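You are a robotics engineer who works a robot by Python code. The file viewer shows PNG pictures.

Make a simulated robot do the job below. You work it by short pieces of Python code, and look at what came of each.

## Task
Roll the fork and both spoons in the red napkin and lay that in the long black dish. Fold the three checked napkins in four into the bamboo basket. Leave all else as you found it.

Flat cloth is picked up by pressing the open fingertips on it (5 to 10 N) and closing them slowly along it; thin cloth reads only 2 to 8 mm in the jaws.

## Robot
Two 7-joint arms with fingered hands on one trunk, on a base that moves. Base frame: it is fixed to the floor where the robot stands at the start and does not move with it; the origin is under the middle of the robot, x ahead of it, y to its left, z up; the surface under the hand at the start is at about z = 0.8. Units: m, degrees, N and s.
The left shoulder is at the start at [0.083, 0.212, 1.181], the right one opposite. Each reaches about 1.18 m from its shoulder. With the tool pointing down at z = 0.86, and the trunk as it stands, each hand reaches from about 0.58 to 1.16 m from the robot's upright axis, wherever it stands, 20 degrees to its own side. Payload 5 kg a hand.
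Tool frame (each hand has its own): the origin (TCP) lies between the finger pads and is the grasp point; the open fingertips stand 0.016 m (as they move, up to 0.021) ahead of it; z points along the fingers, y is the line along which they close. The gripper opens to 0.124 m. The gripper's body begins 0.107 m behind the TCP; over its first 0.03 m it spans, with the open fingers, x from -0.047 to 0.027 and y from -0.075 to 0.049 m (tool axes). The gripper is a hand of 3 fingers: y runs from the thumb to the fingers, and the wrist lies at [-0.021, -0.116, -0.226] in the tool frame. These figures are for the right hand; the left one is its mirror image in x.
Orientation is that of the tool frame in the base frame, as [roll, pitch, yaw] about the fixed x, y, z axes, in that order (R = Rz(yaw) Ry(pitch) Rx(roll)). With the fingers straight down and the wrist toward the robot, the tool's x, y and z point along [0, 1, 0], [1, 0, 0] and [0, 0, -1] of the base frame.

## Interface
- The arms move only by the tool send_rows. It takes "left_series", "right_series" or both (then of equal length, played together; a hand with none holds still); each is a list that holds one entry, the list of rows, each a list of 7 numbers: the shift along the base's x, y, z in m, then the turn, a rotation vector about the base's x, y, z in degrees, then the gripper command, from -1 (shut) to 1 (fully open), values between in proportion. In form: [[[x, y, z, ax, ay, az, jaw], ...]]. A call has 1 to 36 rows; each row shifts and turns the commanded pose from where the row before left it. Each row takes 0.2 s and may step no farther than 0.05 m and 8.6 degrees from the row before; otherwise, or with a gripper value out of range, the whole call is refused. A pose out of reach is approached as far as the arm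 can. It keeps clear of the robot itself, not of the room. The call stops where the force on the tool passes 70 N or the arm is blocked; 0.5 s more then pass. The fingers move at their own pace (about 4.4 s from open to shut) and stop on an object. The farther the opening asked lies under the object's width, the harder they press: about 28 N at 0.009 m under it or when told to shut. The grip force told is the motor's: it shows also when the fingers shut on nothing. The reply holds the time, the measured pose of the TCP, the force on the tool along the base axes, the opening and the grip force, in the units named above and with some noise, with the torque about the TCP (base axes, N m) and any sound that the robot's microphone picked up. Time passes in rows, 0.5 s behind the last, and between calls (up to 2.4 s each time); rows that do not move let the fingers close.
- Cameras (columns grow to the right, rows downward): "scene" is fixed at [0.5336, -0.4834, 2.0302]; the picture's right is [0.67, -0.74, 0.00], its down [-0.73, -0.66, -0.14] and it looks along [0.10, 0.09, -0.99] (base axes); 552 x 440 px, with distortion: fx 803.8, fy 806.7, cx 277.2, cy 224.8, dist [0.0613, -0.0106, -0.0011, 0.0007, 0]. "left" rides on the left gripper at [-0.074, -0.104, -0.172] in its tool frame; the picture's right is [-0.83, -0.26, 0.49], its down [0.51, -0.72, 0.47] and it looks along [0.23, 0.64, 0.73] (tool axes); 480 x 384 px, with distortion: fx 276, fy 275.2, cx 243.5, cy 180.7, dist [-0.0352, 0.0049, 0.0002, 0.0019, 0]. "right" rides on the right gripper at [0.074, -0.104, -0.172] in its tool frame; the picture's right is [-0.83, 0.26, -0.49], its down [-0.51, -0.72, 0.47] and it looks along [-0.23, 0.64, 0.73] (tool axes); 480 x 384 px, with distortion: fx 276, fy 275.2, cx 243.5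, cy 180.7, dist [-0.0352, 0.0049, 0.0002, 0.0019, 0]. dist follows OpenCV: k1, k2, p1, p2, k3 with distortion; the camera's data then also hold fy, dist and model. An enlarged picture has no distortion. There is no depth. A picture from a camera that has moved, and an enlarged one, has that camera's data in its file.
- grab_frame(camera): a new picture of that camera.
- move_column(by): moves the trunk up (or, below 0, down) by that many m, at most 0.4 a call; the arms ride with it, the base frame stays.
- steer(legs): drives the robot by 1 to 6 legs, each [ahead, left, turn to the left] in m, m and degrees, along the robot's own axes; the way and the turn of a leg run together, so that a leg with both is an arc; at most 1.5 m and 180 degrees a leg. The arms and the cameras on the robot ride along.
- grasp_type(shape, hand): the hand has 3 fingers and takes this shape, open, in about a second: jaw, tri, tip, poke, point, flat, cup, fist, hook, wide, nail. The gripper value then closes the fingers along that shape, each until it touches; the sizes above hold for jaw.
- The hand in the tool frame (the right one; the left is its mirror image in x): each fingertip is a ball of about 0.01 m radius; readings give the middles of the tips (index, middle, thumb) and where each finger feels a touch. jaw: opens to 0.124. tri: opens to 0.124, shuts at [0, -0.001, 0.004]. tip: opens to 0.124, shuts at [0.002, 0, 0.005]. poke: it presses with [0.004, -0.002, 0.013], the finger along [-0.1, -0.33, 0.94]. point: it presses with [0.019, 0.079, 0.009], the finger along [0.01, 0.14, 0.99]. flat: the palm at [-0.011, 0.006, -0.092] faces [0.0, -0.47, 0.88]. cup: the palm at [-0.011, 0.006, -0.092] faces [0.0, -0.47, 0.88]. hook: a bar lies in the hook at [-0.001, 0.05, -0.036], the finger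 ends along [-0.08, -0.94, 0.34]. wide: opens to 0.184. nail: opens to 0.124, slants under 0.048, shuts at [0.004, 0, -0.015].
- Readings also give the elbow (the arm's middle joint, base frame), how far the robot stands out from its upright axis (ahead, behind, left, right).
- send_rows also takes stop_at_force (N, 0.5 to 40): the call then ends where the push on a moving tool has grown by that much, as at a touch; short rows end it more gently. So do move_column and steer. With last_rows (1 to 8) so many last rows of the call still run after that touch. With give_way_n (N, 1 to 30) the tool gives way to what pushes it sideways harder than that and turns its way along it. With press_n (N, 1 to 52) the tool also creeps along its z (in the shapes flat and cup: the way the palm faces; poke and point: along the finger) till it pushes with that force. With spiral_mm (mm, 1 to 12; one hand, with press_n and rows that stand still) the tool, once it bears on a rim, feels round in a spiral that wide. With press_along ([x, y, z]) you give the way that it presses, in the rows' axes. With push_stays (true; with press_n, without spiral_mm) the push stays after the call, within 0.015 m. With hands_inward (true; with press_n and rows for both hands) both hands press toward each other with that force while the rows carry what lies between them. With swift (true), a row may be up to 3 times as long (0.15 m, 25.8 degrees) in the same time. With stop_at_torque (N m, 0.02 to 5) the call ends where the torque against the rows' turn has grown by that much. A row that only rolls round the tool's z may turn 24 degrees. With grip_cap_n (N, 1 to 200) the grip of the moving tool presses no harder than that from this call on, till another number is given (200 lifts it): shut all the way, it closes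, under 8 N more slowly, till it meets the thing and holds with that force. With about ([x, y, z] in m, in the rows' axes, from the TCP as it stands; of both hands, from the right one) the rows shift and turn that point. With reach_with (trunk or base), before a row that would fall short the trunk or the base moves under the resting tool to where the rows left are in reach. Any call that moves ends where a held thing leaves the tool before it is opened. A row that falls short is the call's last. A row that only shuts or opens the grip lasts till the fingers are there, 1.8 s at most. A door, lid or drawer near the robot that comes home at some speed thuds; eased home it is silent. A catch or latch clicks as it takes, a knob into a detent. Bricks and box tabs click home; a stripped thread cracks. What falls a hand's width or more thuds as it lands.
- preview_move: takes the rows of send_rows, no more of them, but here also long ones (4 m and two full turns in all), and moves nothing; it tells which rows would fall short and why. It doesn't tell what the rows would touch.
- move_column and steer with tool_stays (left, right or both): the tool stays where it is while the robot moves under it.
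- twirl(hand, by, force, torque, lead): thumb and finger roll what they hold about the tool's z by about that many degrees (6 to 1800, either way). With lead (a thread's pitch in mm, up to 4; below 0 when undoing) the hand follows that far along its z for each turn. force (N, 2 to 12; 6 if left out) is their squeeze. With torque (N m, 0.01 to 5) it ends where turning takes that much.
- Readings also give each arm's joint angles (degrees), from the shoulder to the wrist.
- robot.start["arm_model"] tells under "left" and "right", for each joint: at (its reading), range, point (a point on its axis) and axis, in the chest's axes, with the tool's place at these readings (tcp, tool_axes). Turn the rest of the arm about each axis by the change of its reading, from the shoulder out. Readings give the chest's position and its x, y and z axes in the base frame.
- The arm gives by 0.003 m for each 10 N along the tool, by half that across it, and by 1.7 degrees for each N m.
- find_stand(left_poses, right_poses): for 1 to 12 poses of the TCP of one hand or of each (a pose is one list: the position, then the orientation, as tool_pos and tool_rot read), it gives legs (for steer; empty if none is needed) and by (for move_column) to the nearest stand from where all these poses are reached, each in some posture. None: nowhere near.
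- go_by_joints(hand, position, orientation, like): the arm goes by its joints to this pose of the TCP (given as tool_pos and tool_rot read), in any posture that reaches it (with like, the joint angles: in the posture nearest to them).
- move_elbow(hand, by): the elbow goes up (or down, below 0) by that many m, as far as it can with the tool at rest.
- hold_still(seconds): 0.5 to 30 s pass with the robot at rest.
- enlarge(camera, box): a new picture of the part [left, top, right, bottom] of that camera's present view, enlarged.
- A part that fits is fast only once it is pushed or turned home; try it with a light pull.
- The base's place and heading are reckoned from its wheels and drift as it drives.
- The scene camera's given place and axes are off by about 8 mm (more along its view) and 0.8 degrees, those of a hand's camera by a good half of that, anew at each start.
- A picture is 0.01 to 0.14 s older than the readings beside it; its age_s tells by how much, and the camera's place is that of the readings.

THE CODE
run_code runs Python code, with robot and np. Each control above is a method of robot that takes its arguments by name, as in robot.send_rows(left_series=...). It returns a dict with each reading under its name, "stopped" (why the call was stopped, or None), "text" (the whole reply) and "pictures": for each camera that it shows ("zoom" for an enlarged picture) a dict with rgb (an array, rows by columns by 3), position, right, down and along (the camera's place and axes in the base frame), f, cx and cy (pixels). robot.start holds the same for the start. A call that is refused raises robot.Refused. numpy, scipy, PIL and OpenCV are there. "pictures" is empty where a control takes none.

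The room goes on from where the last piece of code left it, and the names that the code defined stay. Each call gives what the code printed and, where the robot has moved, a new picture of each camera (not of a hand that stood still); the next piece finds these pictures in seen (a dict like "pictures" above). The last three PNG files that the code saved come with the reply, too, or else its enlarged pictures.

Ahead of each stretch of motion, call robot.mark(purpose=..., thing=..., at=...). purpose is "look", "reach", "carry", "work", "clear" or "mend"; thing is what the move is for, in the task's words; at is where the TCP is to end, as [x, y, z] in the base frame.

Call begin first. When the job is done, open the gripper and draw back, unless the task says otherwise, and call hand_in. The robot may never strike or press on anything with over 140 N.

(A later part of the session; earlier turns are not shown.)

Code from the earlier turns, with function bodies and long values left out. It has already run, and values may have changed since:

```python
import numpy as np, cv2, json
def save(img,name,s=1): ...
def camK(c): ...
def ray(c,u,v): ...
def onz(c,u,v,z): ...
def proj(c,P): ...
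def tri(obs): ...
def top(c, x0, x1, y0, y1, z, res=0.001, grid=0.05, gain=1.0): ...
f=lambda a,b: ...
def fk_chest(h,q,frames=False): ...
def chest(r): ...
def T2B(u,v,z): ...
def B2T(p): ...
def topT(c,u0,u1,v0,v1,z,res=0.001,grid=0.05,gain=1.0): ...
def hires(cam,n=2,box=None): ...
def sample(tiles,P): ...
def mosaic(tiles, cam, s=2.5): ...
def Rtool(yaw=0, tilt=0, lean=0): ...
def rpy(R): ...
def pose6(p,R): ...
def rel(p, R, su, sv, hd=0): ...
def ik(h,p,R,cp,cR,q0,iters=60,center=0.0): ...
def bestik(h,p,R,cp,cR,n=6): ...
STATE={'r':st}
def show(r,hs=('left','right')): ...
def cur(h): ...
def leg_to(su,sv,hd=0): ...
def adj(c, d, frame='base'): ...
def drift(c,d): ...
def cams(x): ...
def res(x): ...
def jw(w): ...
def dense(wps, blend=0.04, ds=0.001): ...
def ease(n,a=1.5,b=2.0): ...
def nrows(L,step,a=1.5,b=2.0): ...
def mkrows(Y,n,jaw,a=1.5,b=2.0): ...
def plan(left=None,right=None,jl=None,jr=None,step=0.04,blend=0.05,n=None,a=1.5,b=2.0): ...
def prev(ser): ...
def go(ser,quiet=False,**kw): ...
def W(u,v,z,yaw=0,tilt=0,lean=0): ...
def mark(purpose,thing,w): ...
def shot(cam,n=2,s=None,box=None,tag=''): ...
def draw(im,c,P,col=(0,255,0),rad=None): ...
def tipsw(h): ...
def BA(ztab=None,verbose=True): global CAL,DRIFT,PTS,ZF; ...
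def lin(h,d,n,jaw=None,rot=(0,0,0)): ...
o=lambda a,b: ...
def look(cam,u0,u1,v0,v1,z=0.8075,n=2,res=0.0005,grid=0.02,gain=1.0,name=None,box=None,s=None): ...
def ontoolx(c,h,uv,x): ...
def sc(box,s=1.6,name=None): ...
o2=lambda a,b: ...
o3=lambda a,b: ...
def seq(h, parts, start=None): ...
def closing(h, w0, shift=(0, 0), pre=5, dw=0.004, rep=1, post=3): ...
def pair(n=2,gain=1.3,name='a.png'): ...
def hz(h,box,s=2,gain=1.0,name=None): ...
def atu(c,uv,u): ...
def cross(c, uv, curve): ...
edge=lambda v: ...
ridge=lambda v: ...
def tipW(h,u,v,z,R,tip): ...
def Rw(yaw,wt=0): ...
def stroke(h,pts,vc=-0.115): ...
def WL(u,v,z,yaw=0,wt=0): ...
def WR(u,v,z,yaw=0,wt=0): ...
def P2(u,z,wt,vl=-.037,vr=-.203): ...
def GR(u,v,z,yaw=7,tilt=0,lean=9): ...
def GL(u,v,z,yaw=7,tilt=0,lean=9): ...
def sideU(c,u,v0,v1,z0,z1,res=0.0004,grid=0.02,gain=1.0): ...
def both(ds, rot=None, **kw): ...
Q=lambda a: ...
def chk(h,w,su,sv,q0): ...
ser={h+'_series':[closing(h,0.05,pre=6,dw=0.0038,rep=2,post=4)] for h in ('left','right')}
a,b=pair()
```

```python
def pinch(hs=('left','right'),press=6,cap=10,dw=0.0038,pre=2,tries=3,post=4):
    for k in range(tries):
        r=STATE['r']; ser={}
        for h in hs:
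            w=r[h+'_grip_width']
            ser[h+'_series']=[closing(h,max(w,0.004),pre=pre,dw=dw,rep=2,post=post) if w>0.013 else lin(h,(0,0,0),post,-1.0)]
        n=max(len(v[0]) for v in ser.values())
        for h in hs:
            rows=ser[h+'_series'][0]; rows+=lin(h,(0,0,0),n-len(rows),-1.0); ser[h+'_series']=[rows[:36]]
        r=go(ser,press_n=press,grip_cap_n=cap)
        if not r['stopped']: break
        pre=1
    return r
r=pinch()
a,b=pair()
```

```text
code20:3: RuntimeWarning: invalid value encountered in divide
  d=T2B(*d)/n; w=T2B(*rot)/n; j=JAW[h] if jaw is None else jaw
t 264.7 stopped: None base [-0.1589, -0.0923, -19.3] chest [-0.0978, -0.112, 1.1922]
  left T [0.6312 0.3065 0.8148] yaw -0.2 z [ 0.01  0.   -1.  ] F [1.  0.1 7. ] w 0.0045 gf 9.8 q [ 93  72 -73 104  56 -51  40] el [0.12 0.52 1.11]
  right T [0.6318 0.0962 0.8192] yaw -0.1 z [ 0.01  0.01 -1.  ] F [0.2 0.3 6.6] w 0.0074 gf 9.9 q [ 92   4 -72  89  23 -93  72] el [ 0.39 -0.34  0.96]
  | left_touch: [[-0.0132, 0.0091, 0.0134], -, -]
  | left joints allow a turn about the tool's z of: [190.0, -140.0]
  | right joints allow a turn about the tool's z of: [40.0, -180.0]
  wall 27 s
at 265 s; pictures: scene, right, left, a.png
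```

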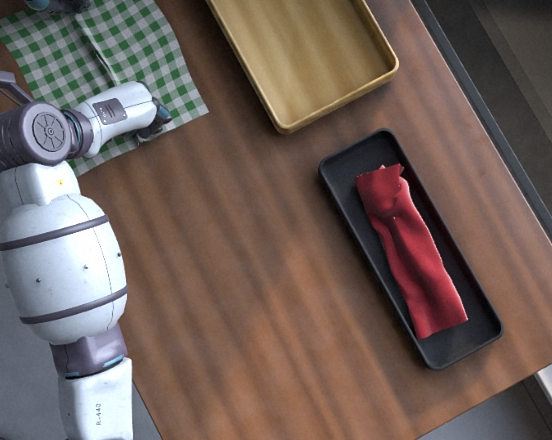

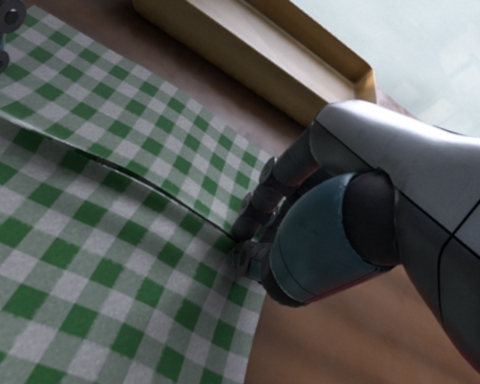

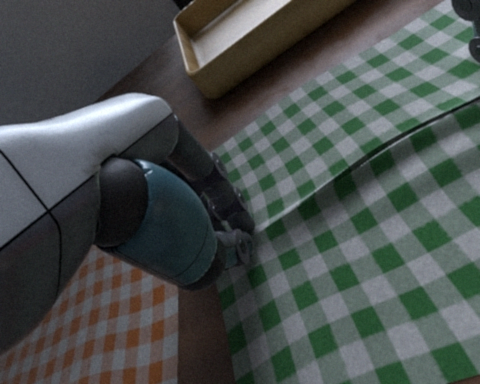

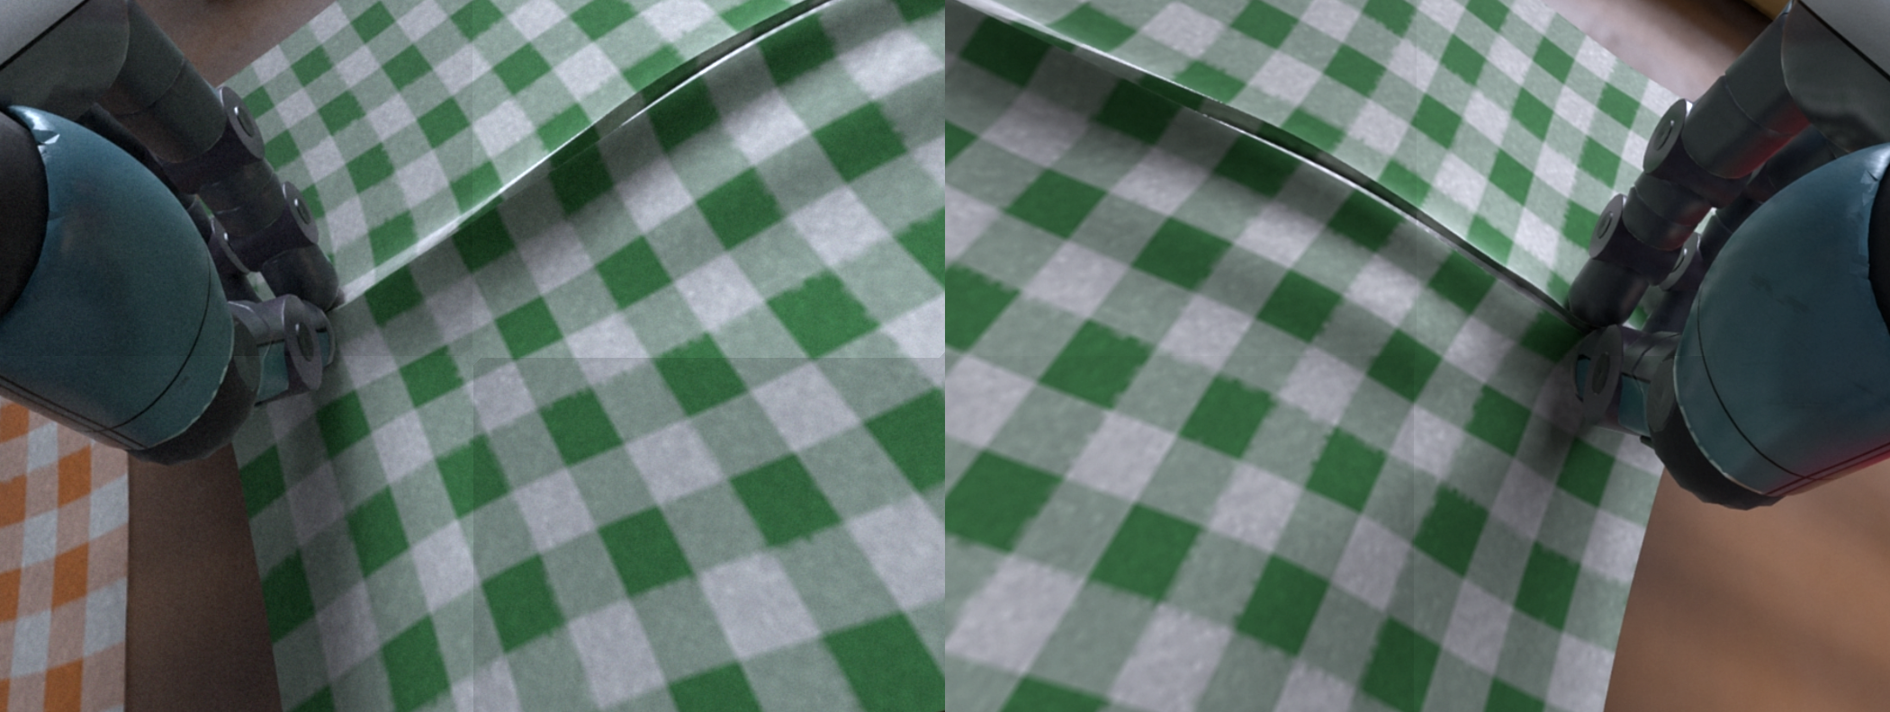

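```python
mark('work','green checked napkin',WR(0.66,0.096,0.825))
ser={h+'_series':[lin(h,(0,0,0.016),4)+lin(h,(0,0,0.024),3)] for h in ('left','right')}
r=go(ser)
a,b=pair()
c,im=look('scene',0.46,0.84,0.0,0.40,z=0.8075,res=0.0005,name='b.png',gain=1.3,box=[0,0,260,210],s=4)
```

```text
t 266.0 stopped: stopped in row 5 (left hand): the held thing left the tool; the commanded pose is now the measured one base [-0.1589, -0.0923, -19.3] chest [-0.0966, -0.1117, 1.1923]
  left T [0.631  0.3064 0.8303] yaw -0.3 z [ 0.    0.01 -1.  ] F [-0.1  0.1  0.2] w 0.0016 gf 7.8 q [ 94  73 -72 105  57 -53  40] el [0.12 0.52 1.11]
  right T [0.6315 0.0961 0.8341] yaw -0.1 z [ 0.01  0.01 -1.  ] F [-0.   0.3 -0.1] w 0.0067 gf 9.9 q [ 93   3 -71  89  24 -94  72] el [ 0.39 -0.34  0.96]
  | left joints allow a turn about the tool's z of: [190.0, -140.0]
  | right joints allow a turn about the tool's z of: [110.0, -180.0]
  | stopped in row 5 (left hand): the held thing left the tool; the commanded pose is now the measured one
  wall 5 s
at 266 s; pictures: scene, right, left, a.png, b.png
```

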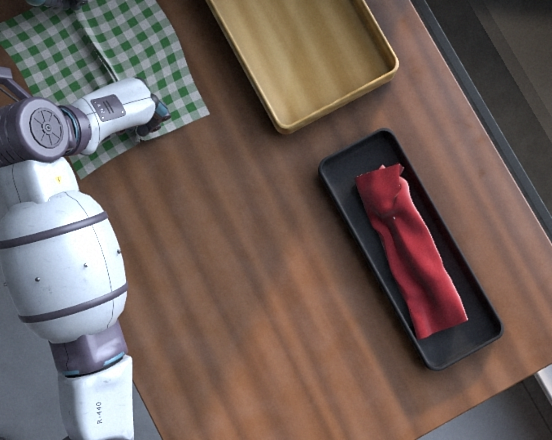

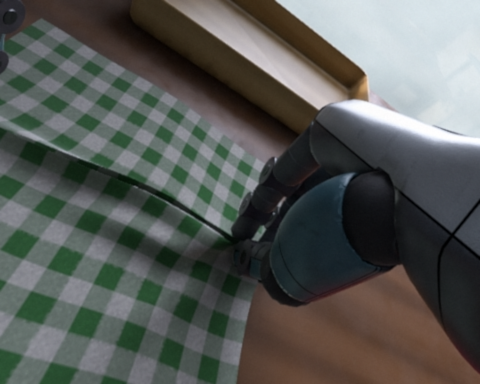

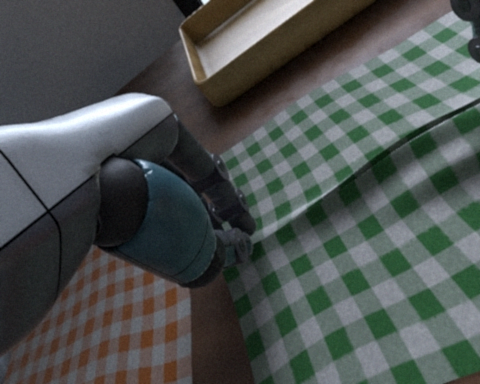

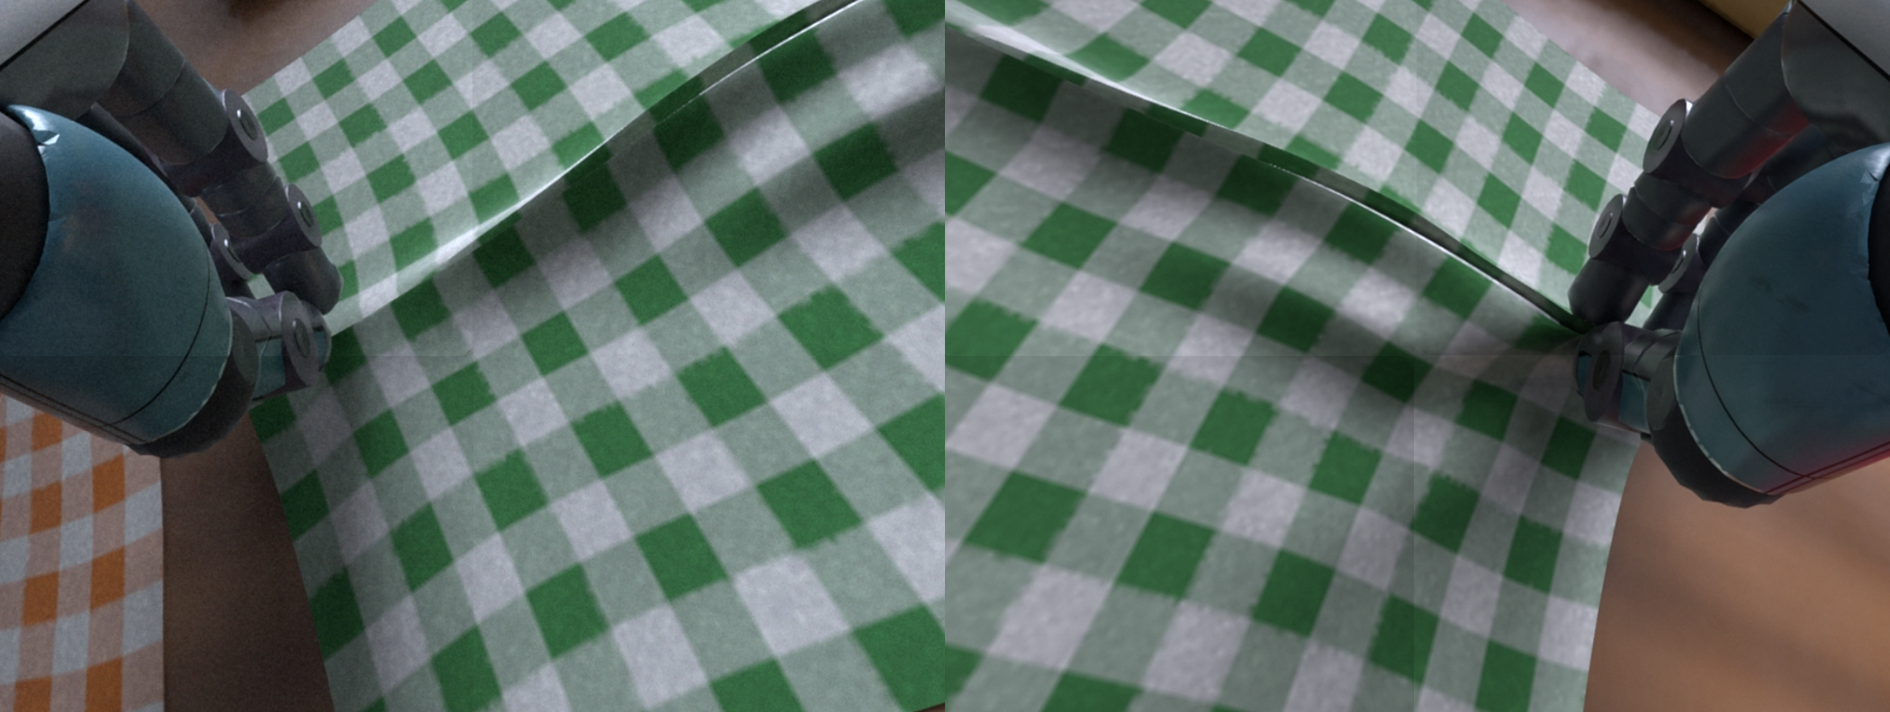

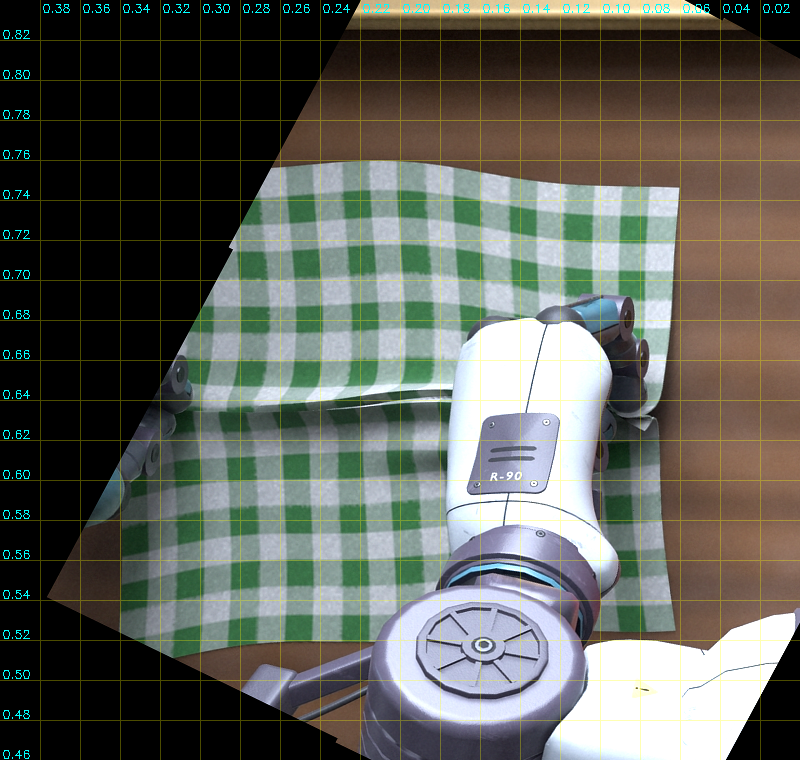

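```python
mark('mend','green checked napkin',W(0.631,0.3065,0.816))
r=go({'left_series':[lin('left',(0,0,0.002),5,jw(0.042))+lin('left',(0,0,-0.0145),3,jw(0.042))]})
r=pinch(('left',),press=7,dw=0.0035,pre=5)
z=hz('left',[170,150,350,294],2.2,1.8,'a.png')
```

```text
t 268.8 stopped: None base [-0.1589, -0.0923, -19.3] chest [-0.0964, -0.1116, 1.1923]
  left T [0.6309 0.3065 0.8178] yaw -0.3 z [ 0.    0.01 -1.  ] F [0.1 0.  0.2] w 0.0419 gf 0.0 q [ 93  72 -72 104  56 -52  40] el [0.12 0.52 1.11]
  | left joints allow a turn about the tool's z of: [190.0, -140.0]
  wall 7 s
t 276.3 stopped: None base [-0.1589, -0.0923, -19.3] chest [-0.0969, -0.1117, 1.1923]
  left T [0.6319 0.3064 0.8149] yaw -0.2 z [ 0.01  0.   -1.  ] F [0.5 0.4 6.5] w 0.0067 gf 10.1 q [ 92  72 -72 104  56 -51  40] el [0.12 0.52 1.1 ]
  | left_touch: [[-0.0137, 0.0119, 0.0146], -, -]
  | left joints allow a turn about the tool's z of: [190.0, -140.0]
  wall 30 s
at 276 s; pictures: scene, left, a.png
```

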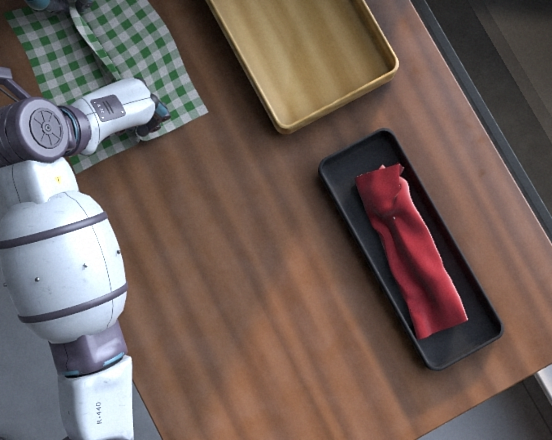

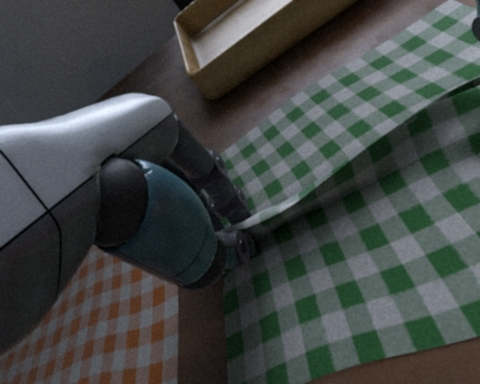

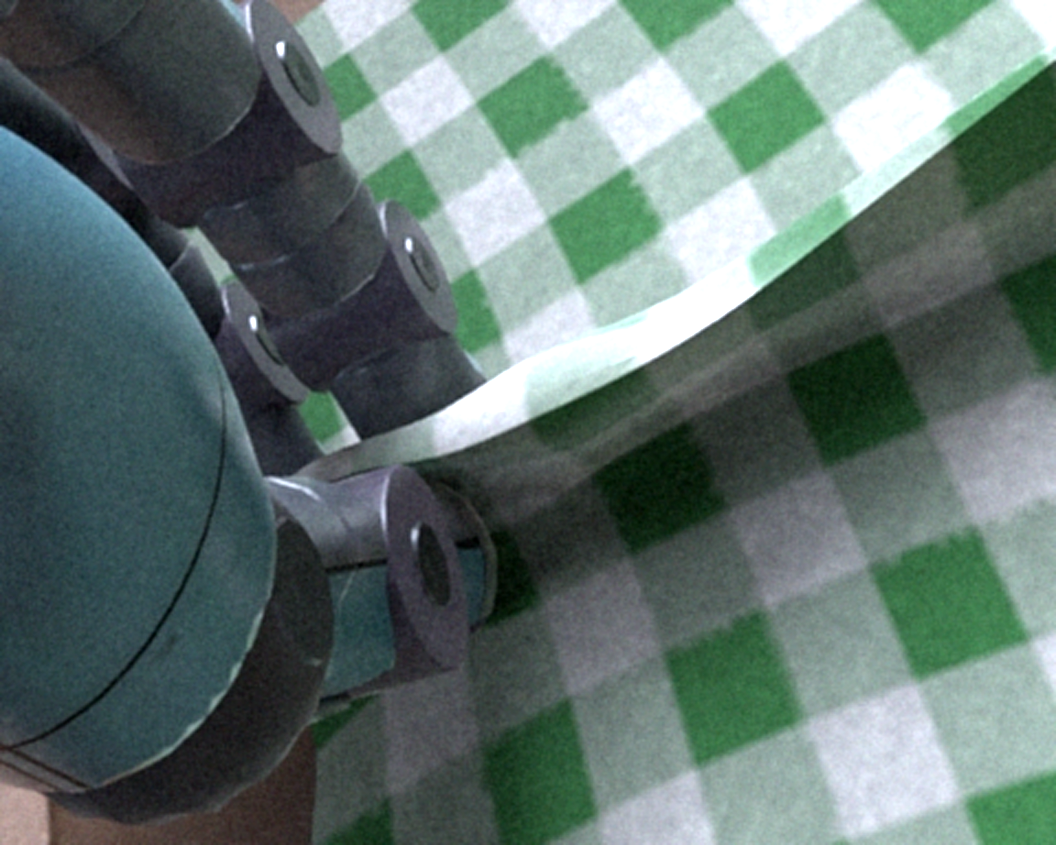

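```python
mark('work','green checked napkin',WR(0.66,0.096,0.825))
ser={h+'_series':[lin(h,(0,0,0.012),3)+lin(h,(0,0,0.016),2)+lin(h,(0,0,0.09+d),7)+lin(h,(0,0,0.012),2)] for h,d in (('left',0.002),('right',0))}
r=go(ser)
a=shot('left',2); b=shot('right',2)
save(np.clip(np.concatenate([a['rgb'],b['rgb']],1)*1.3,0,255),'a.png')
z=sc([0,0,260,210],1.8,'b.png')
```

```text
t 279.6 stopped: None base [-0.1589, -0.0923, -19.3] chest [-0.0966, -0.1116, 1.1922]
  left T [0.6309 0.3065 0.9432] yaw -0.3 z [ 0.    0.01 -1.  ] F [ 0.  -0.1  0. ] w 0.0061 gf 9.7 q [101  74 -67 107  65 -63  35] el [0.12 0.53 1.14]
  right T [0.6309 0.0961 0.9641] yaw -0.1 z [ 0.01  0.01 -1.  ] F [-0.   0.1  0.1] w 0.0067 gf 9.5 q [ 104    3  -70   92   35 -100   73] el [ 0.43 -0.34  1.05]
  | left joints allow a turn about the tool's z of: [190.0, -140.0]
  | right joints allow a turn about the tool's z of: [120.0, -180.0]
  wall 12 s
at 281 s; pictures: scene, right, left, a.png, b.png
```

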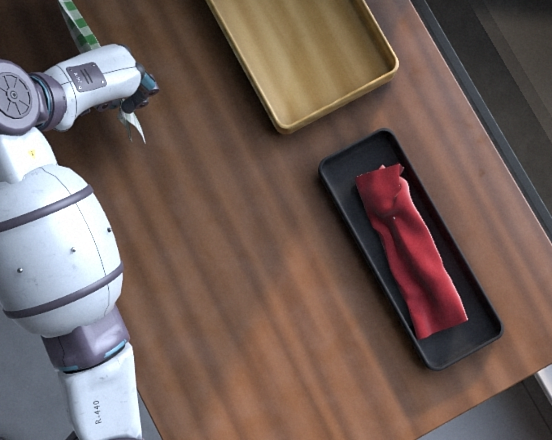

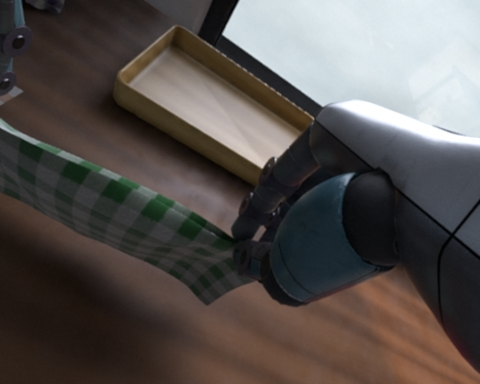

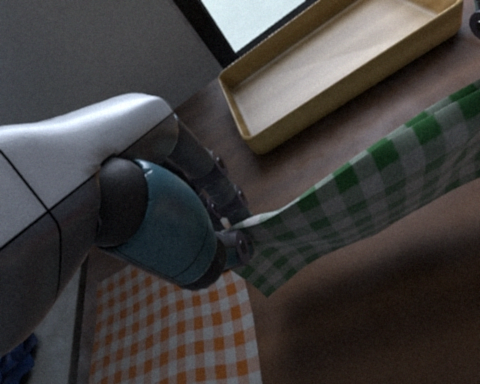

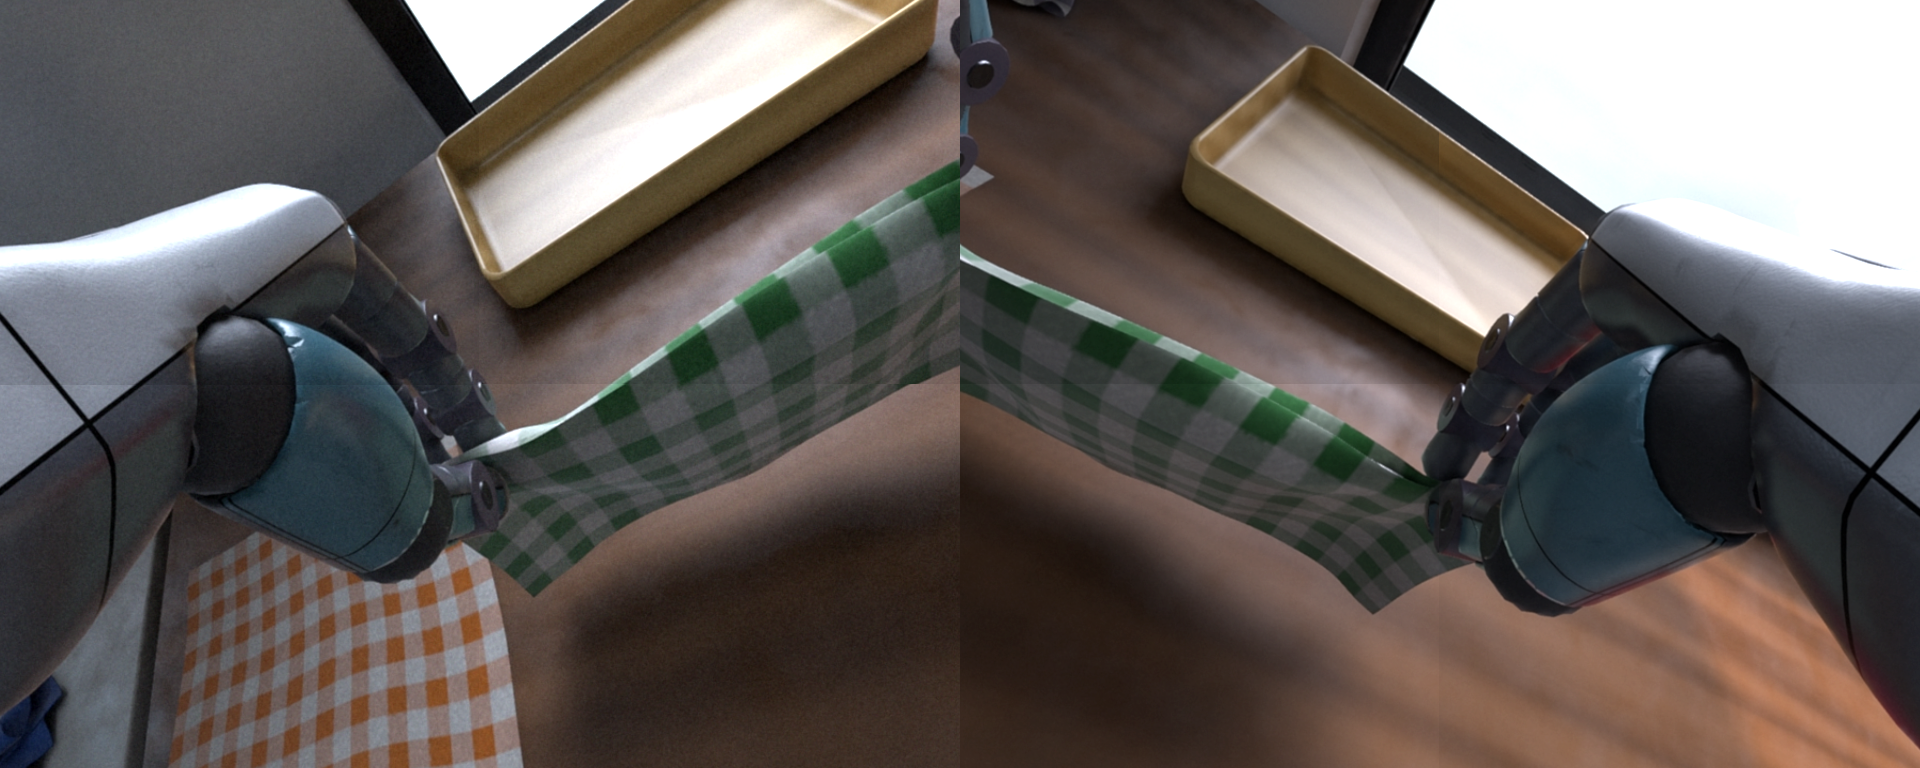

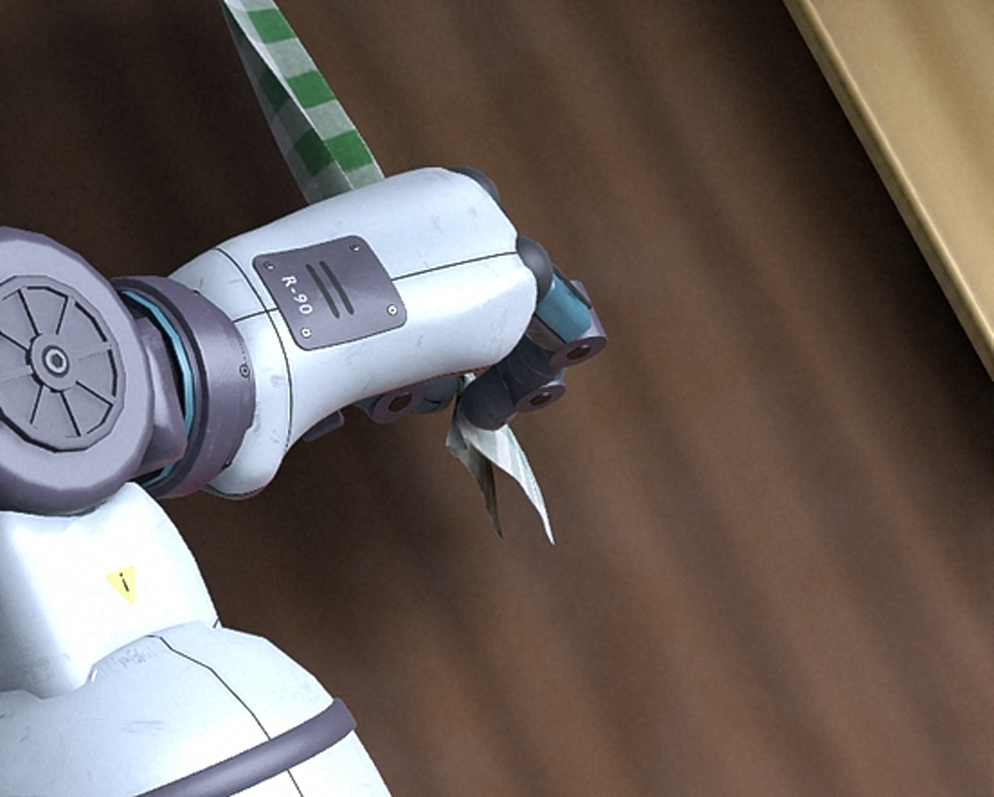

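```python
vl,vr=0.3075,0.0955
ser=plan([W(0.70,vl,0.945),W(0.726,vl,0.94),W(0.714,vl,0.92),W(0.596,vl,0.8235)],[W(0.70,vr,0.966),W(0.726,vr,0.96),W(0.714,vr,0.94),W(0.581,vr,0.8265)],step=0.015,blend=0.02)
print(len(ser['left_series'][0]))
r=go(ser)
a=shot('left',2); b=shot('right',2)
save(np.clip(np.concatenate([a['rgb'],b['rgb']],1)*1.3,0,255),'a.png')
c,im=look('scene',0.46,0.84,0.0,0.40,z=0.8075,res=0.0005,name='b.png',gain=1.3,box=[0,0,260,210],s=4)
```

```text
22
t 286.0 stopped: None base [-0.1589, -0.0923, -19.3] chest [-0.0965, -0.1117, 1.1921]
  left T [0.596  0.3078 0.8229] yaw 0.2 z [-0. -0. -1.] F [0.  0.  0.3] w 0.0061 gf 9.9 q [ 90  76 -71 109  56 -52  42] el [0.09 0.53 1.12]
  right T [0.582  0.0958 0.8271] yaw -0.1 z [-0. -0. -1.] F [-0.1  0.1  0.2] w 0.0067 gf 10.0 q [ 94   5 -76  96  27 -97  78] el [ 0.4  -0.35  0.97]
  | left joints allow a turn about the tool's z of: [200.0, -140.0]
  | right joints allow a turn about the tool's z of: [100.0, -230.0]
  wall 20 s
at 286 s; pictures: scene, right, left, a.png, b.png
```

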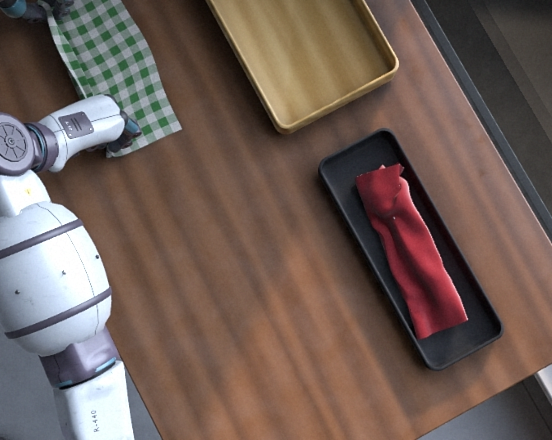

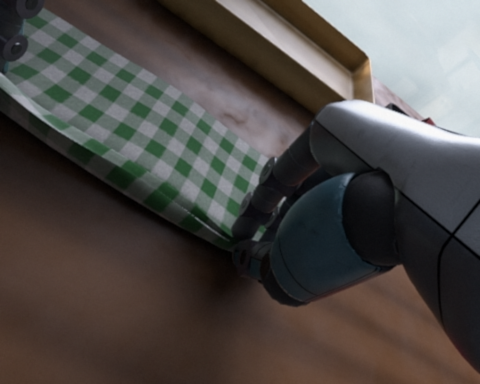

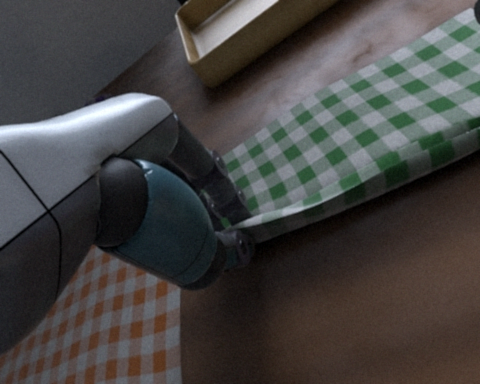

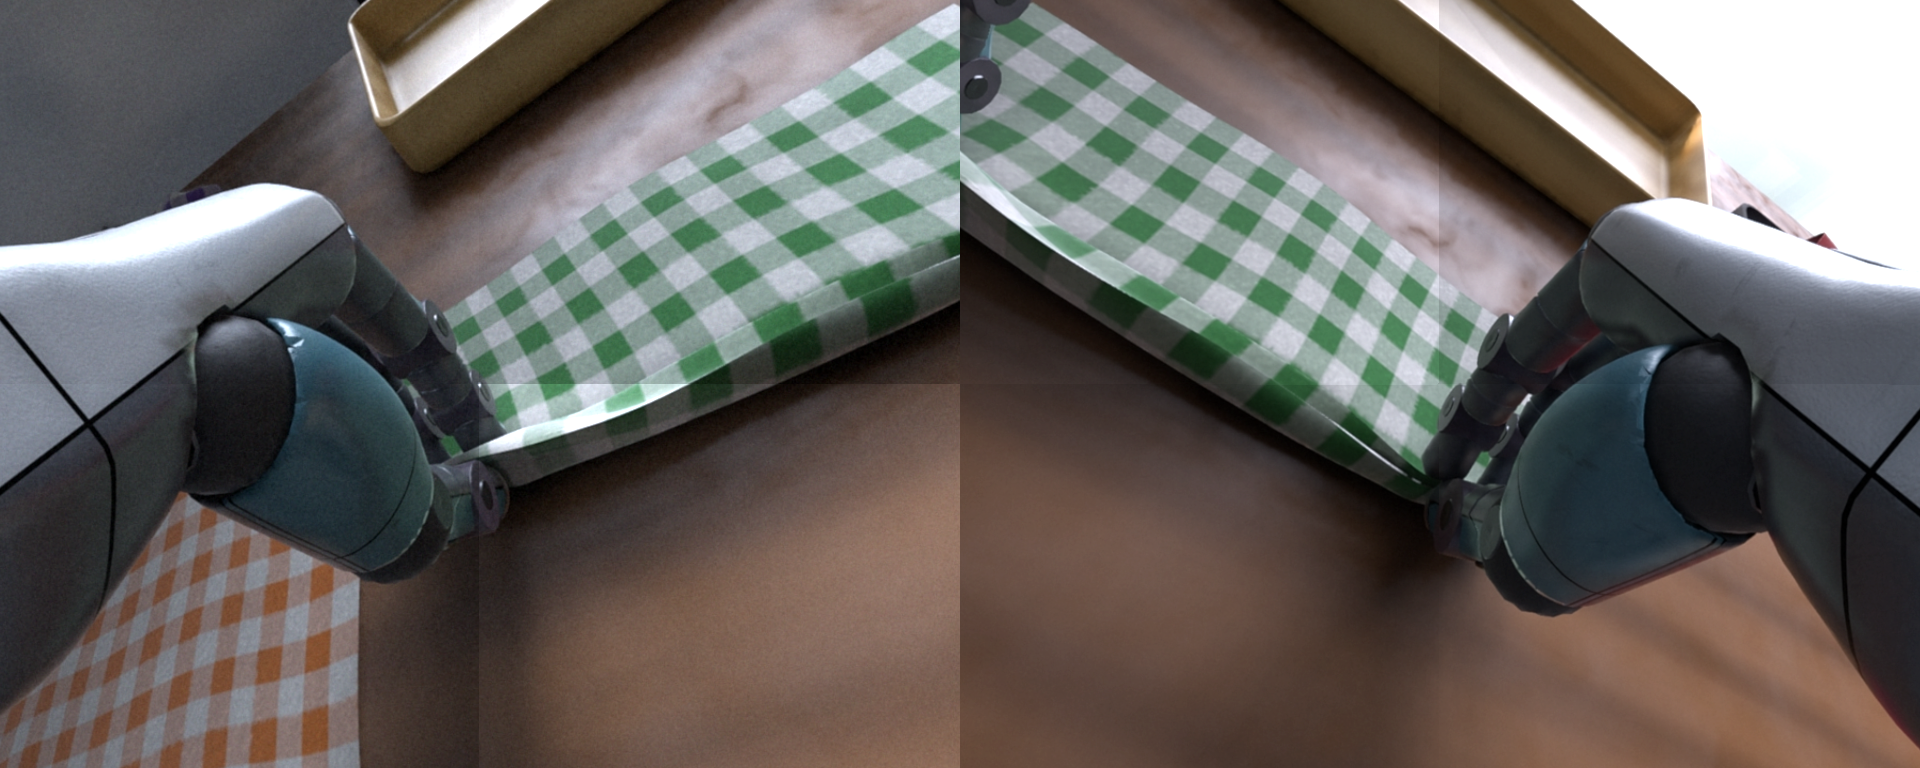

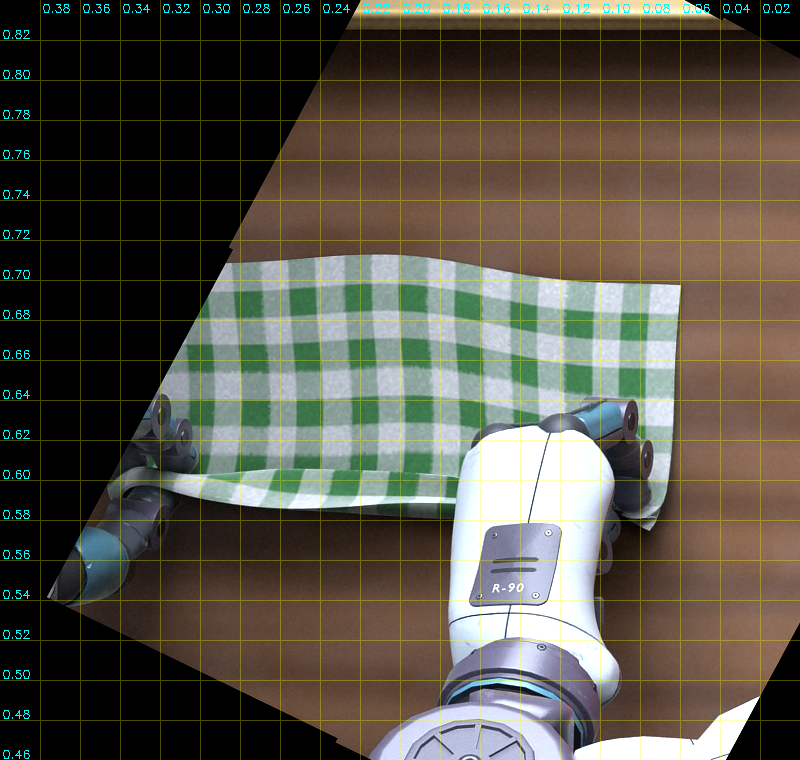

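```python
ser=plan([W(0.585,vl+0.0015,0.830,0,-28)],[W(0.571,vr-0.0005,0.833,0,-28)],step=0.03)
r=prev(ser)
if 'every row is in reach' in r['text']:
    r=go(ser)
    a=shot('left',2); b=shot('right',2)
    save(np.clip(np.concatenate([a['rgb'],b['rgb']],1)*1.3,0,255),'a.png')
    c,im=look('scene',0.46,0.84,0.0,0.40,z=0.8075,res=0.0005,name='b.png',gain=1.3,box=[0,0,260,210],s=4)
```

```text
preview [7, 7] every row is in reach
left fingertips at the last pose, as now bent (base frame): [[0.663, 0.084, 0.832], [0.671, 0.108, 0.831], [0.649, 0.098, 0.825]]
right fingertips at the last pose, as now bent (base frame): [[0.585, -0.096, 0.835], [0.574, -0.118, 0.835], [0.566, -0.097, 0.83]]
t 287.8 stopped: None base [-0.1589, -0.0923, -19.3] chest [-0.0966, -0.1117, 1.1915]
  left T [0.585  0.309  0.8303] yaw 0.2 z [ 0.47  0.   -0.88] F [ 0.2 -0.   0. ] w 0.0067 gf 10.1 q [ 74  84 -69 119  -1 -34  89] el [0.02 0.55 1.13]
  right T [0.5705 0.0955 0.8341] yaw -0.1 z [ 0.47  0.01 -0.88] F [0.3 1.  0.6] w 0.0067 gf 9.8 q [ 95   7 -90 106  -2 -99  90] el [ 0.39 -0.37  0.97]
  | left joints allow a turn about the tool's z of: [20.0, -130.0]
  | right joints allow a turn about the tool's z of: [30.0, -100.0]
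  wall 9 s
at 288 s; pictures: scene, right, left, a.png, b.png
```

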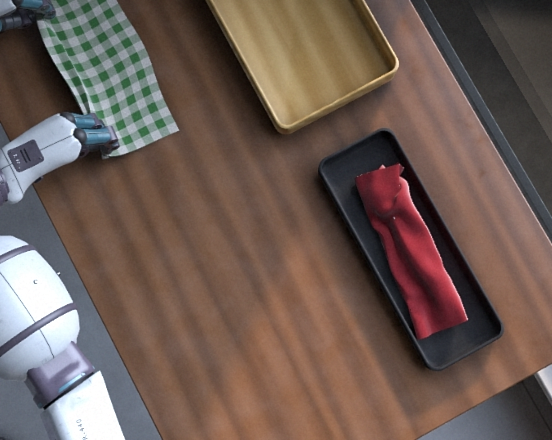

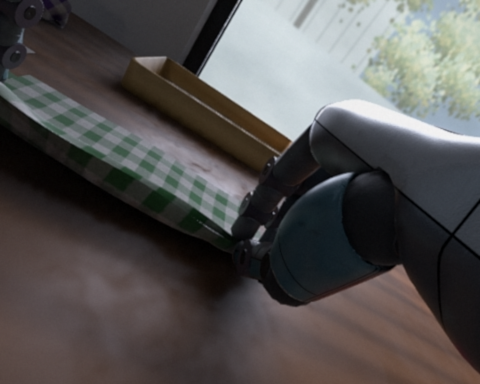

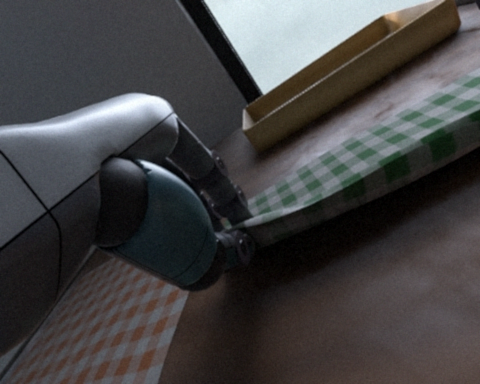

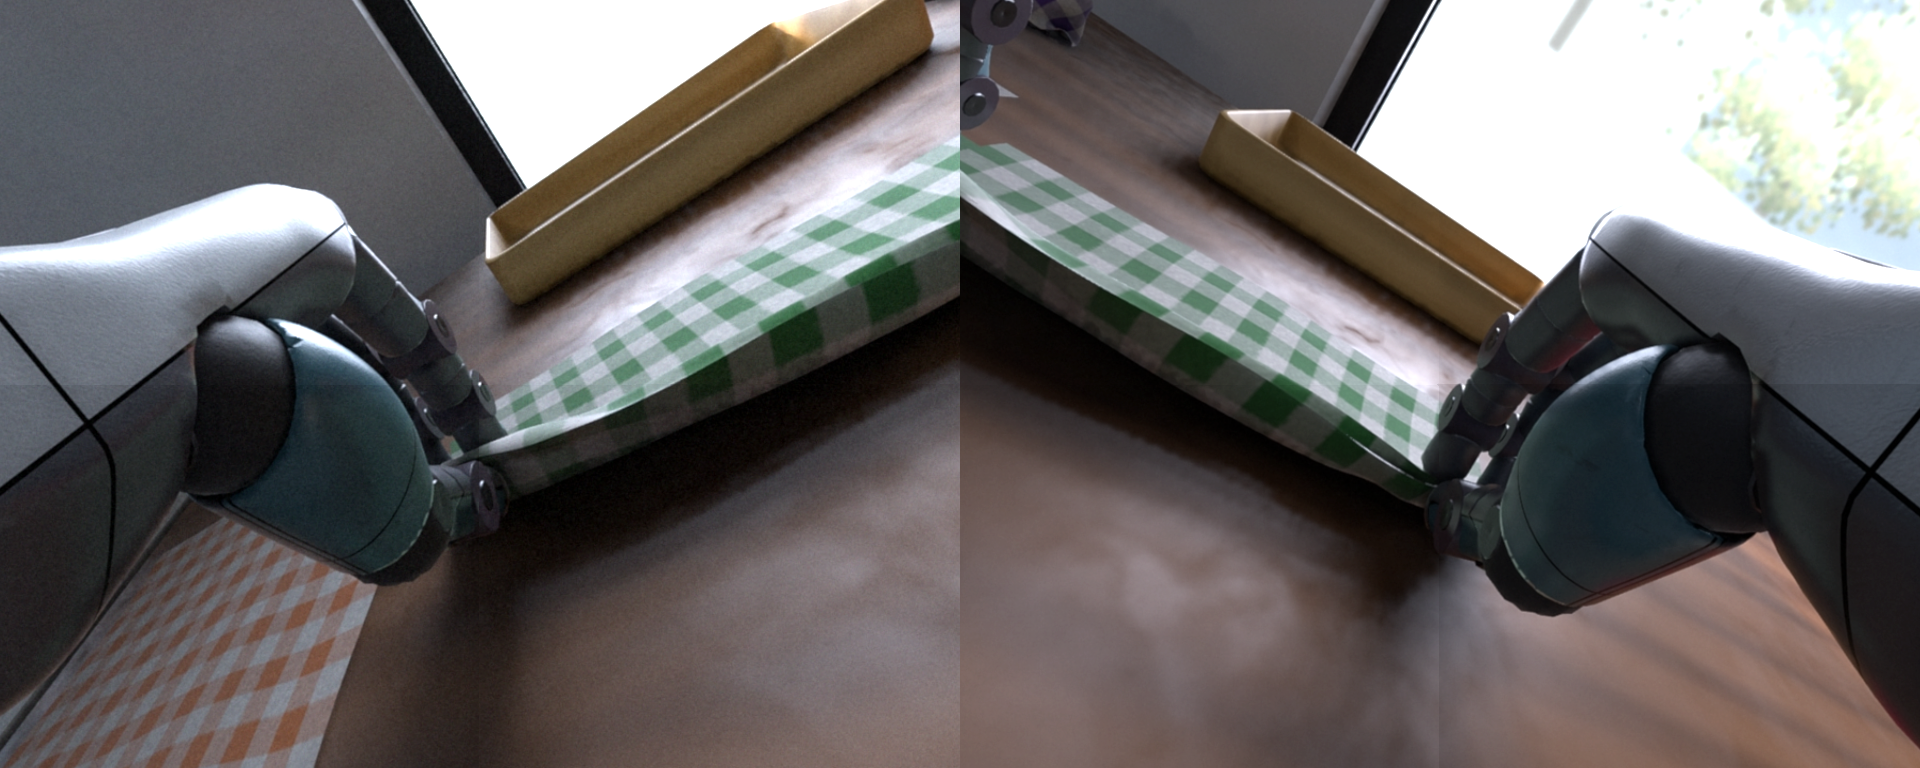

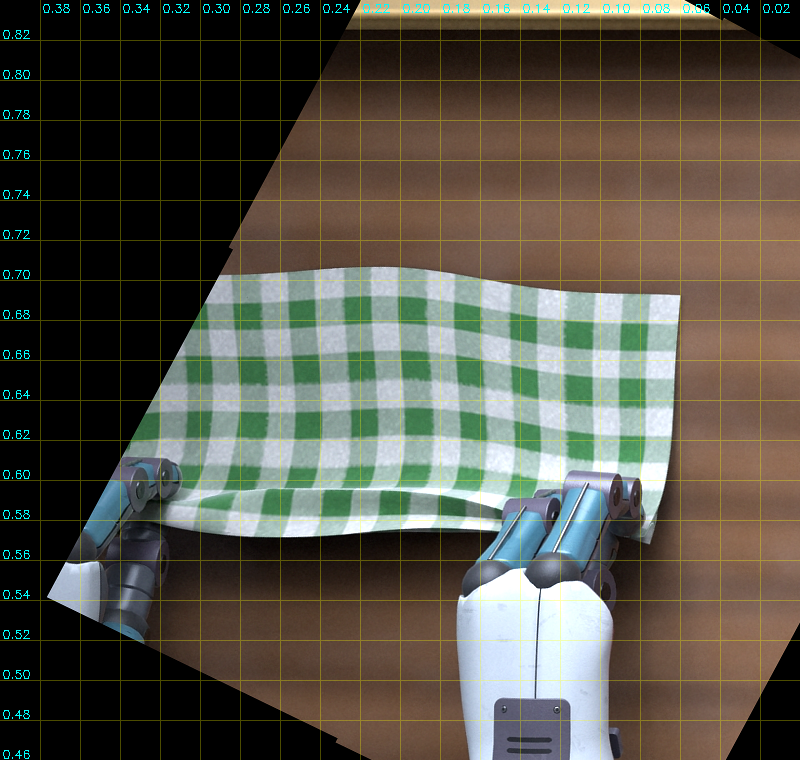

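```python
mark('clear','green checked napkin',W(0.53,vr,0.87))
ser={}
for h,v_,u_,dz in (('left',vl,0.585,-0.003),('right',vr,0.571,0)):
    ser[h+'_series']=[seq(h,[([W(u_-0.004,v_,0.833+dz,0,-24)],jw(0.028),3),([W(u_-0.022,v_,0.827+dz,0,-6)],jw(0.028),4),([W(u_-0.046,v_,0.826+dz,0,0)],jw(0.028),3),([W(u_-0.05,v_,0.87+dz,0,0)],jw(0.04),3)])]
r=go(ser)
a=shot('left',2); b=shot('right',2)
save(np.clip(np.concatenate([a['rgb'],b['rgb']],1)*1.3,0,255),'a.png')
c,im=look('scene',0.46,0.84,0.0,0.40,z=0.8075,res=0.0005,name='b.png',gain=1.3,box=[0,0,260,210],s=4)
```

```text
t 291.0 stopped: None base [-0.1589, -0.0923, -19.3] chest [-0.0969, -0.1114, 1.1928]
  left T [0.5349 0.3082 0.8668] yaw -0.4 z [ 0.  0. -1.] F [0.1 0.1 0.6] w 0.0387 gf 0.0 q [ 87  84 -66 119  58 -54  43] el [0.04 0.55 1.15]
  right T [0.5218 0.0952 0.8701] yaw 0.3 z [ 0.01 -0.01 -1.  ] F [-0.1  0.2  0.5] w 0.039 gf 0.1 q [  98    6  -78  105   31 -104   84] el [ 0.41 -0.36  1.  ]
  | left joints allow a turn about the tool's z of: [200.0, -130.0]
  | right joints allow a turn about the tool's z of: [80.0, -250.0]
  wall 9 s
at 291 s; pictures: scene, right, left, a.png, b.png
```

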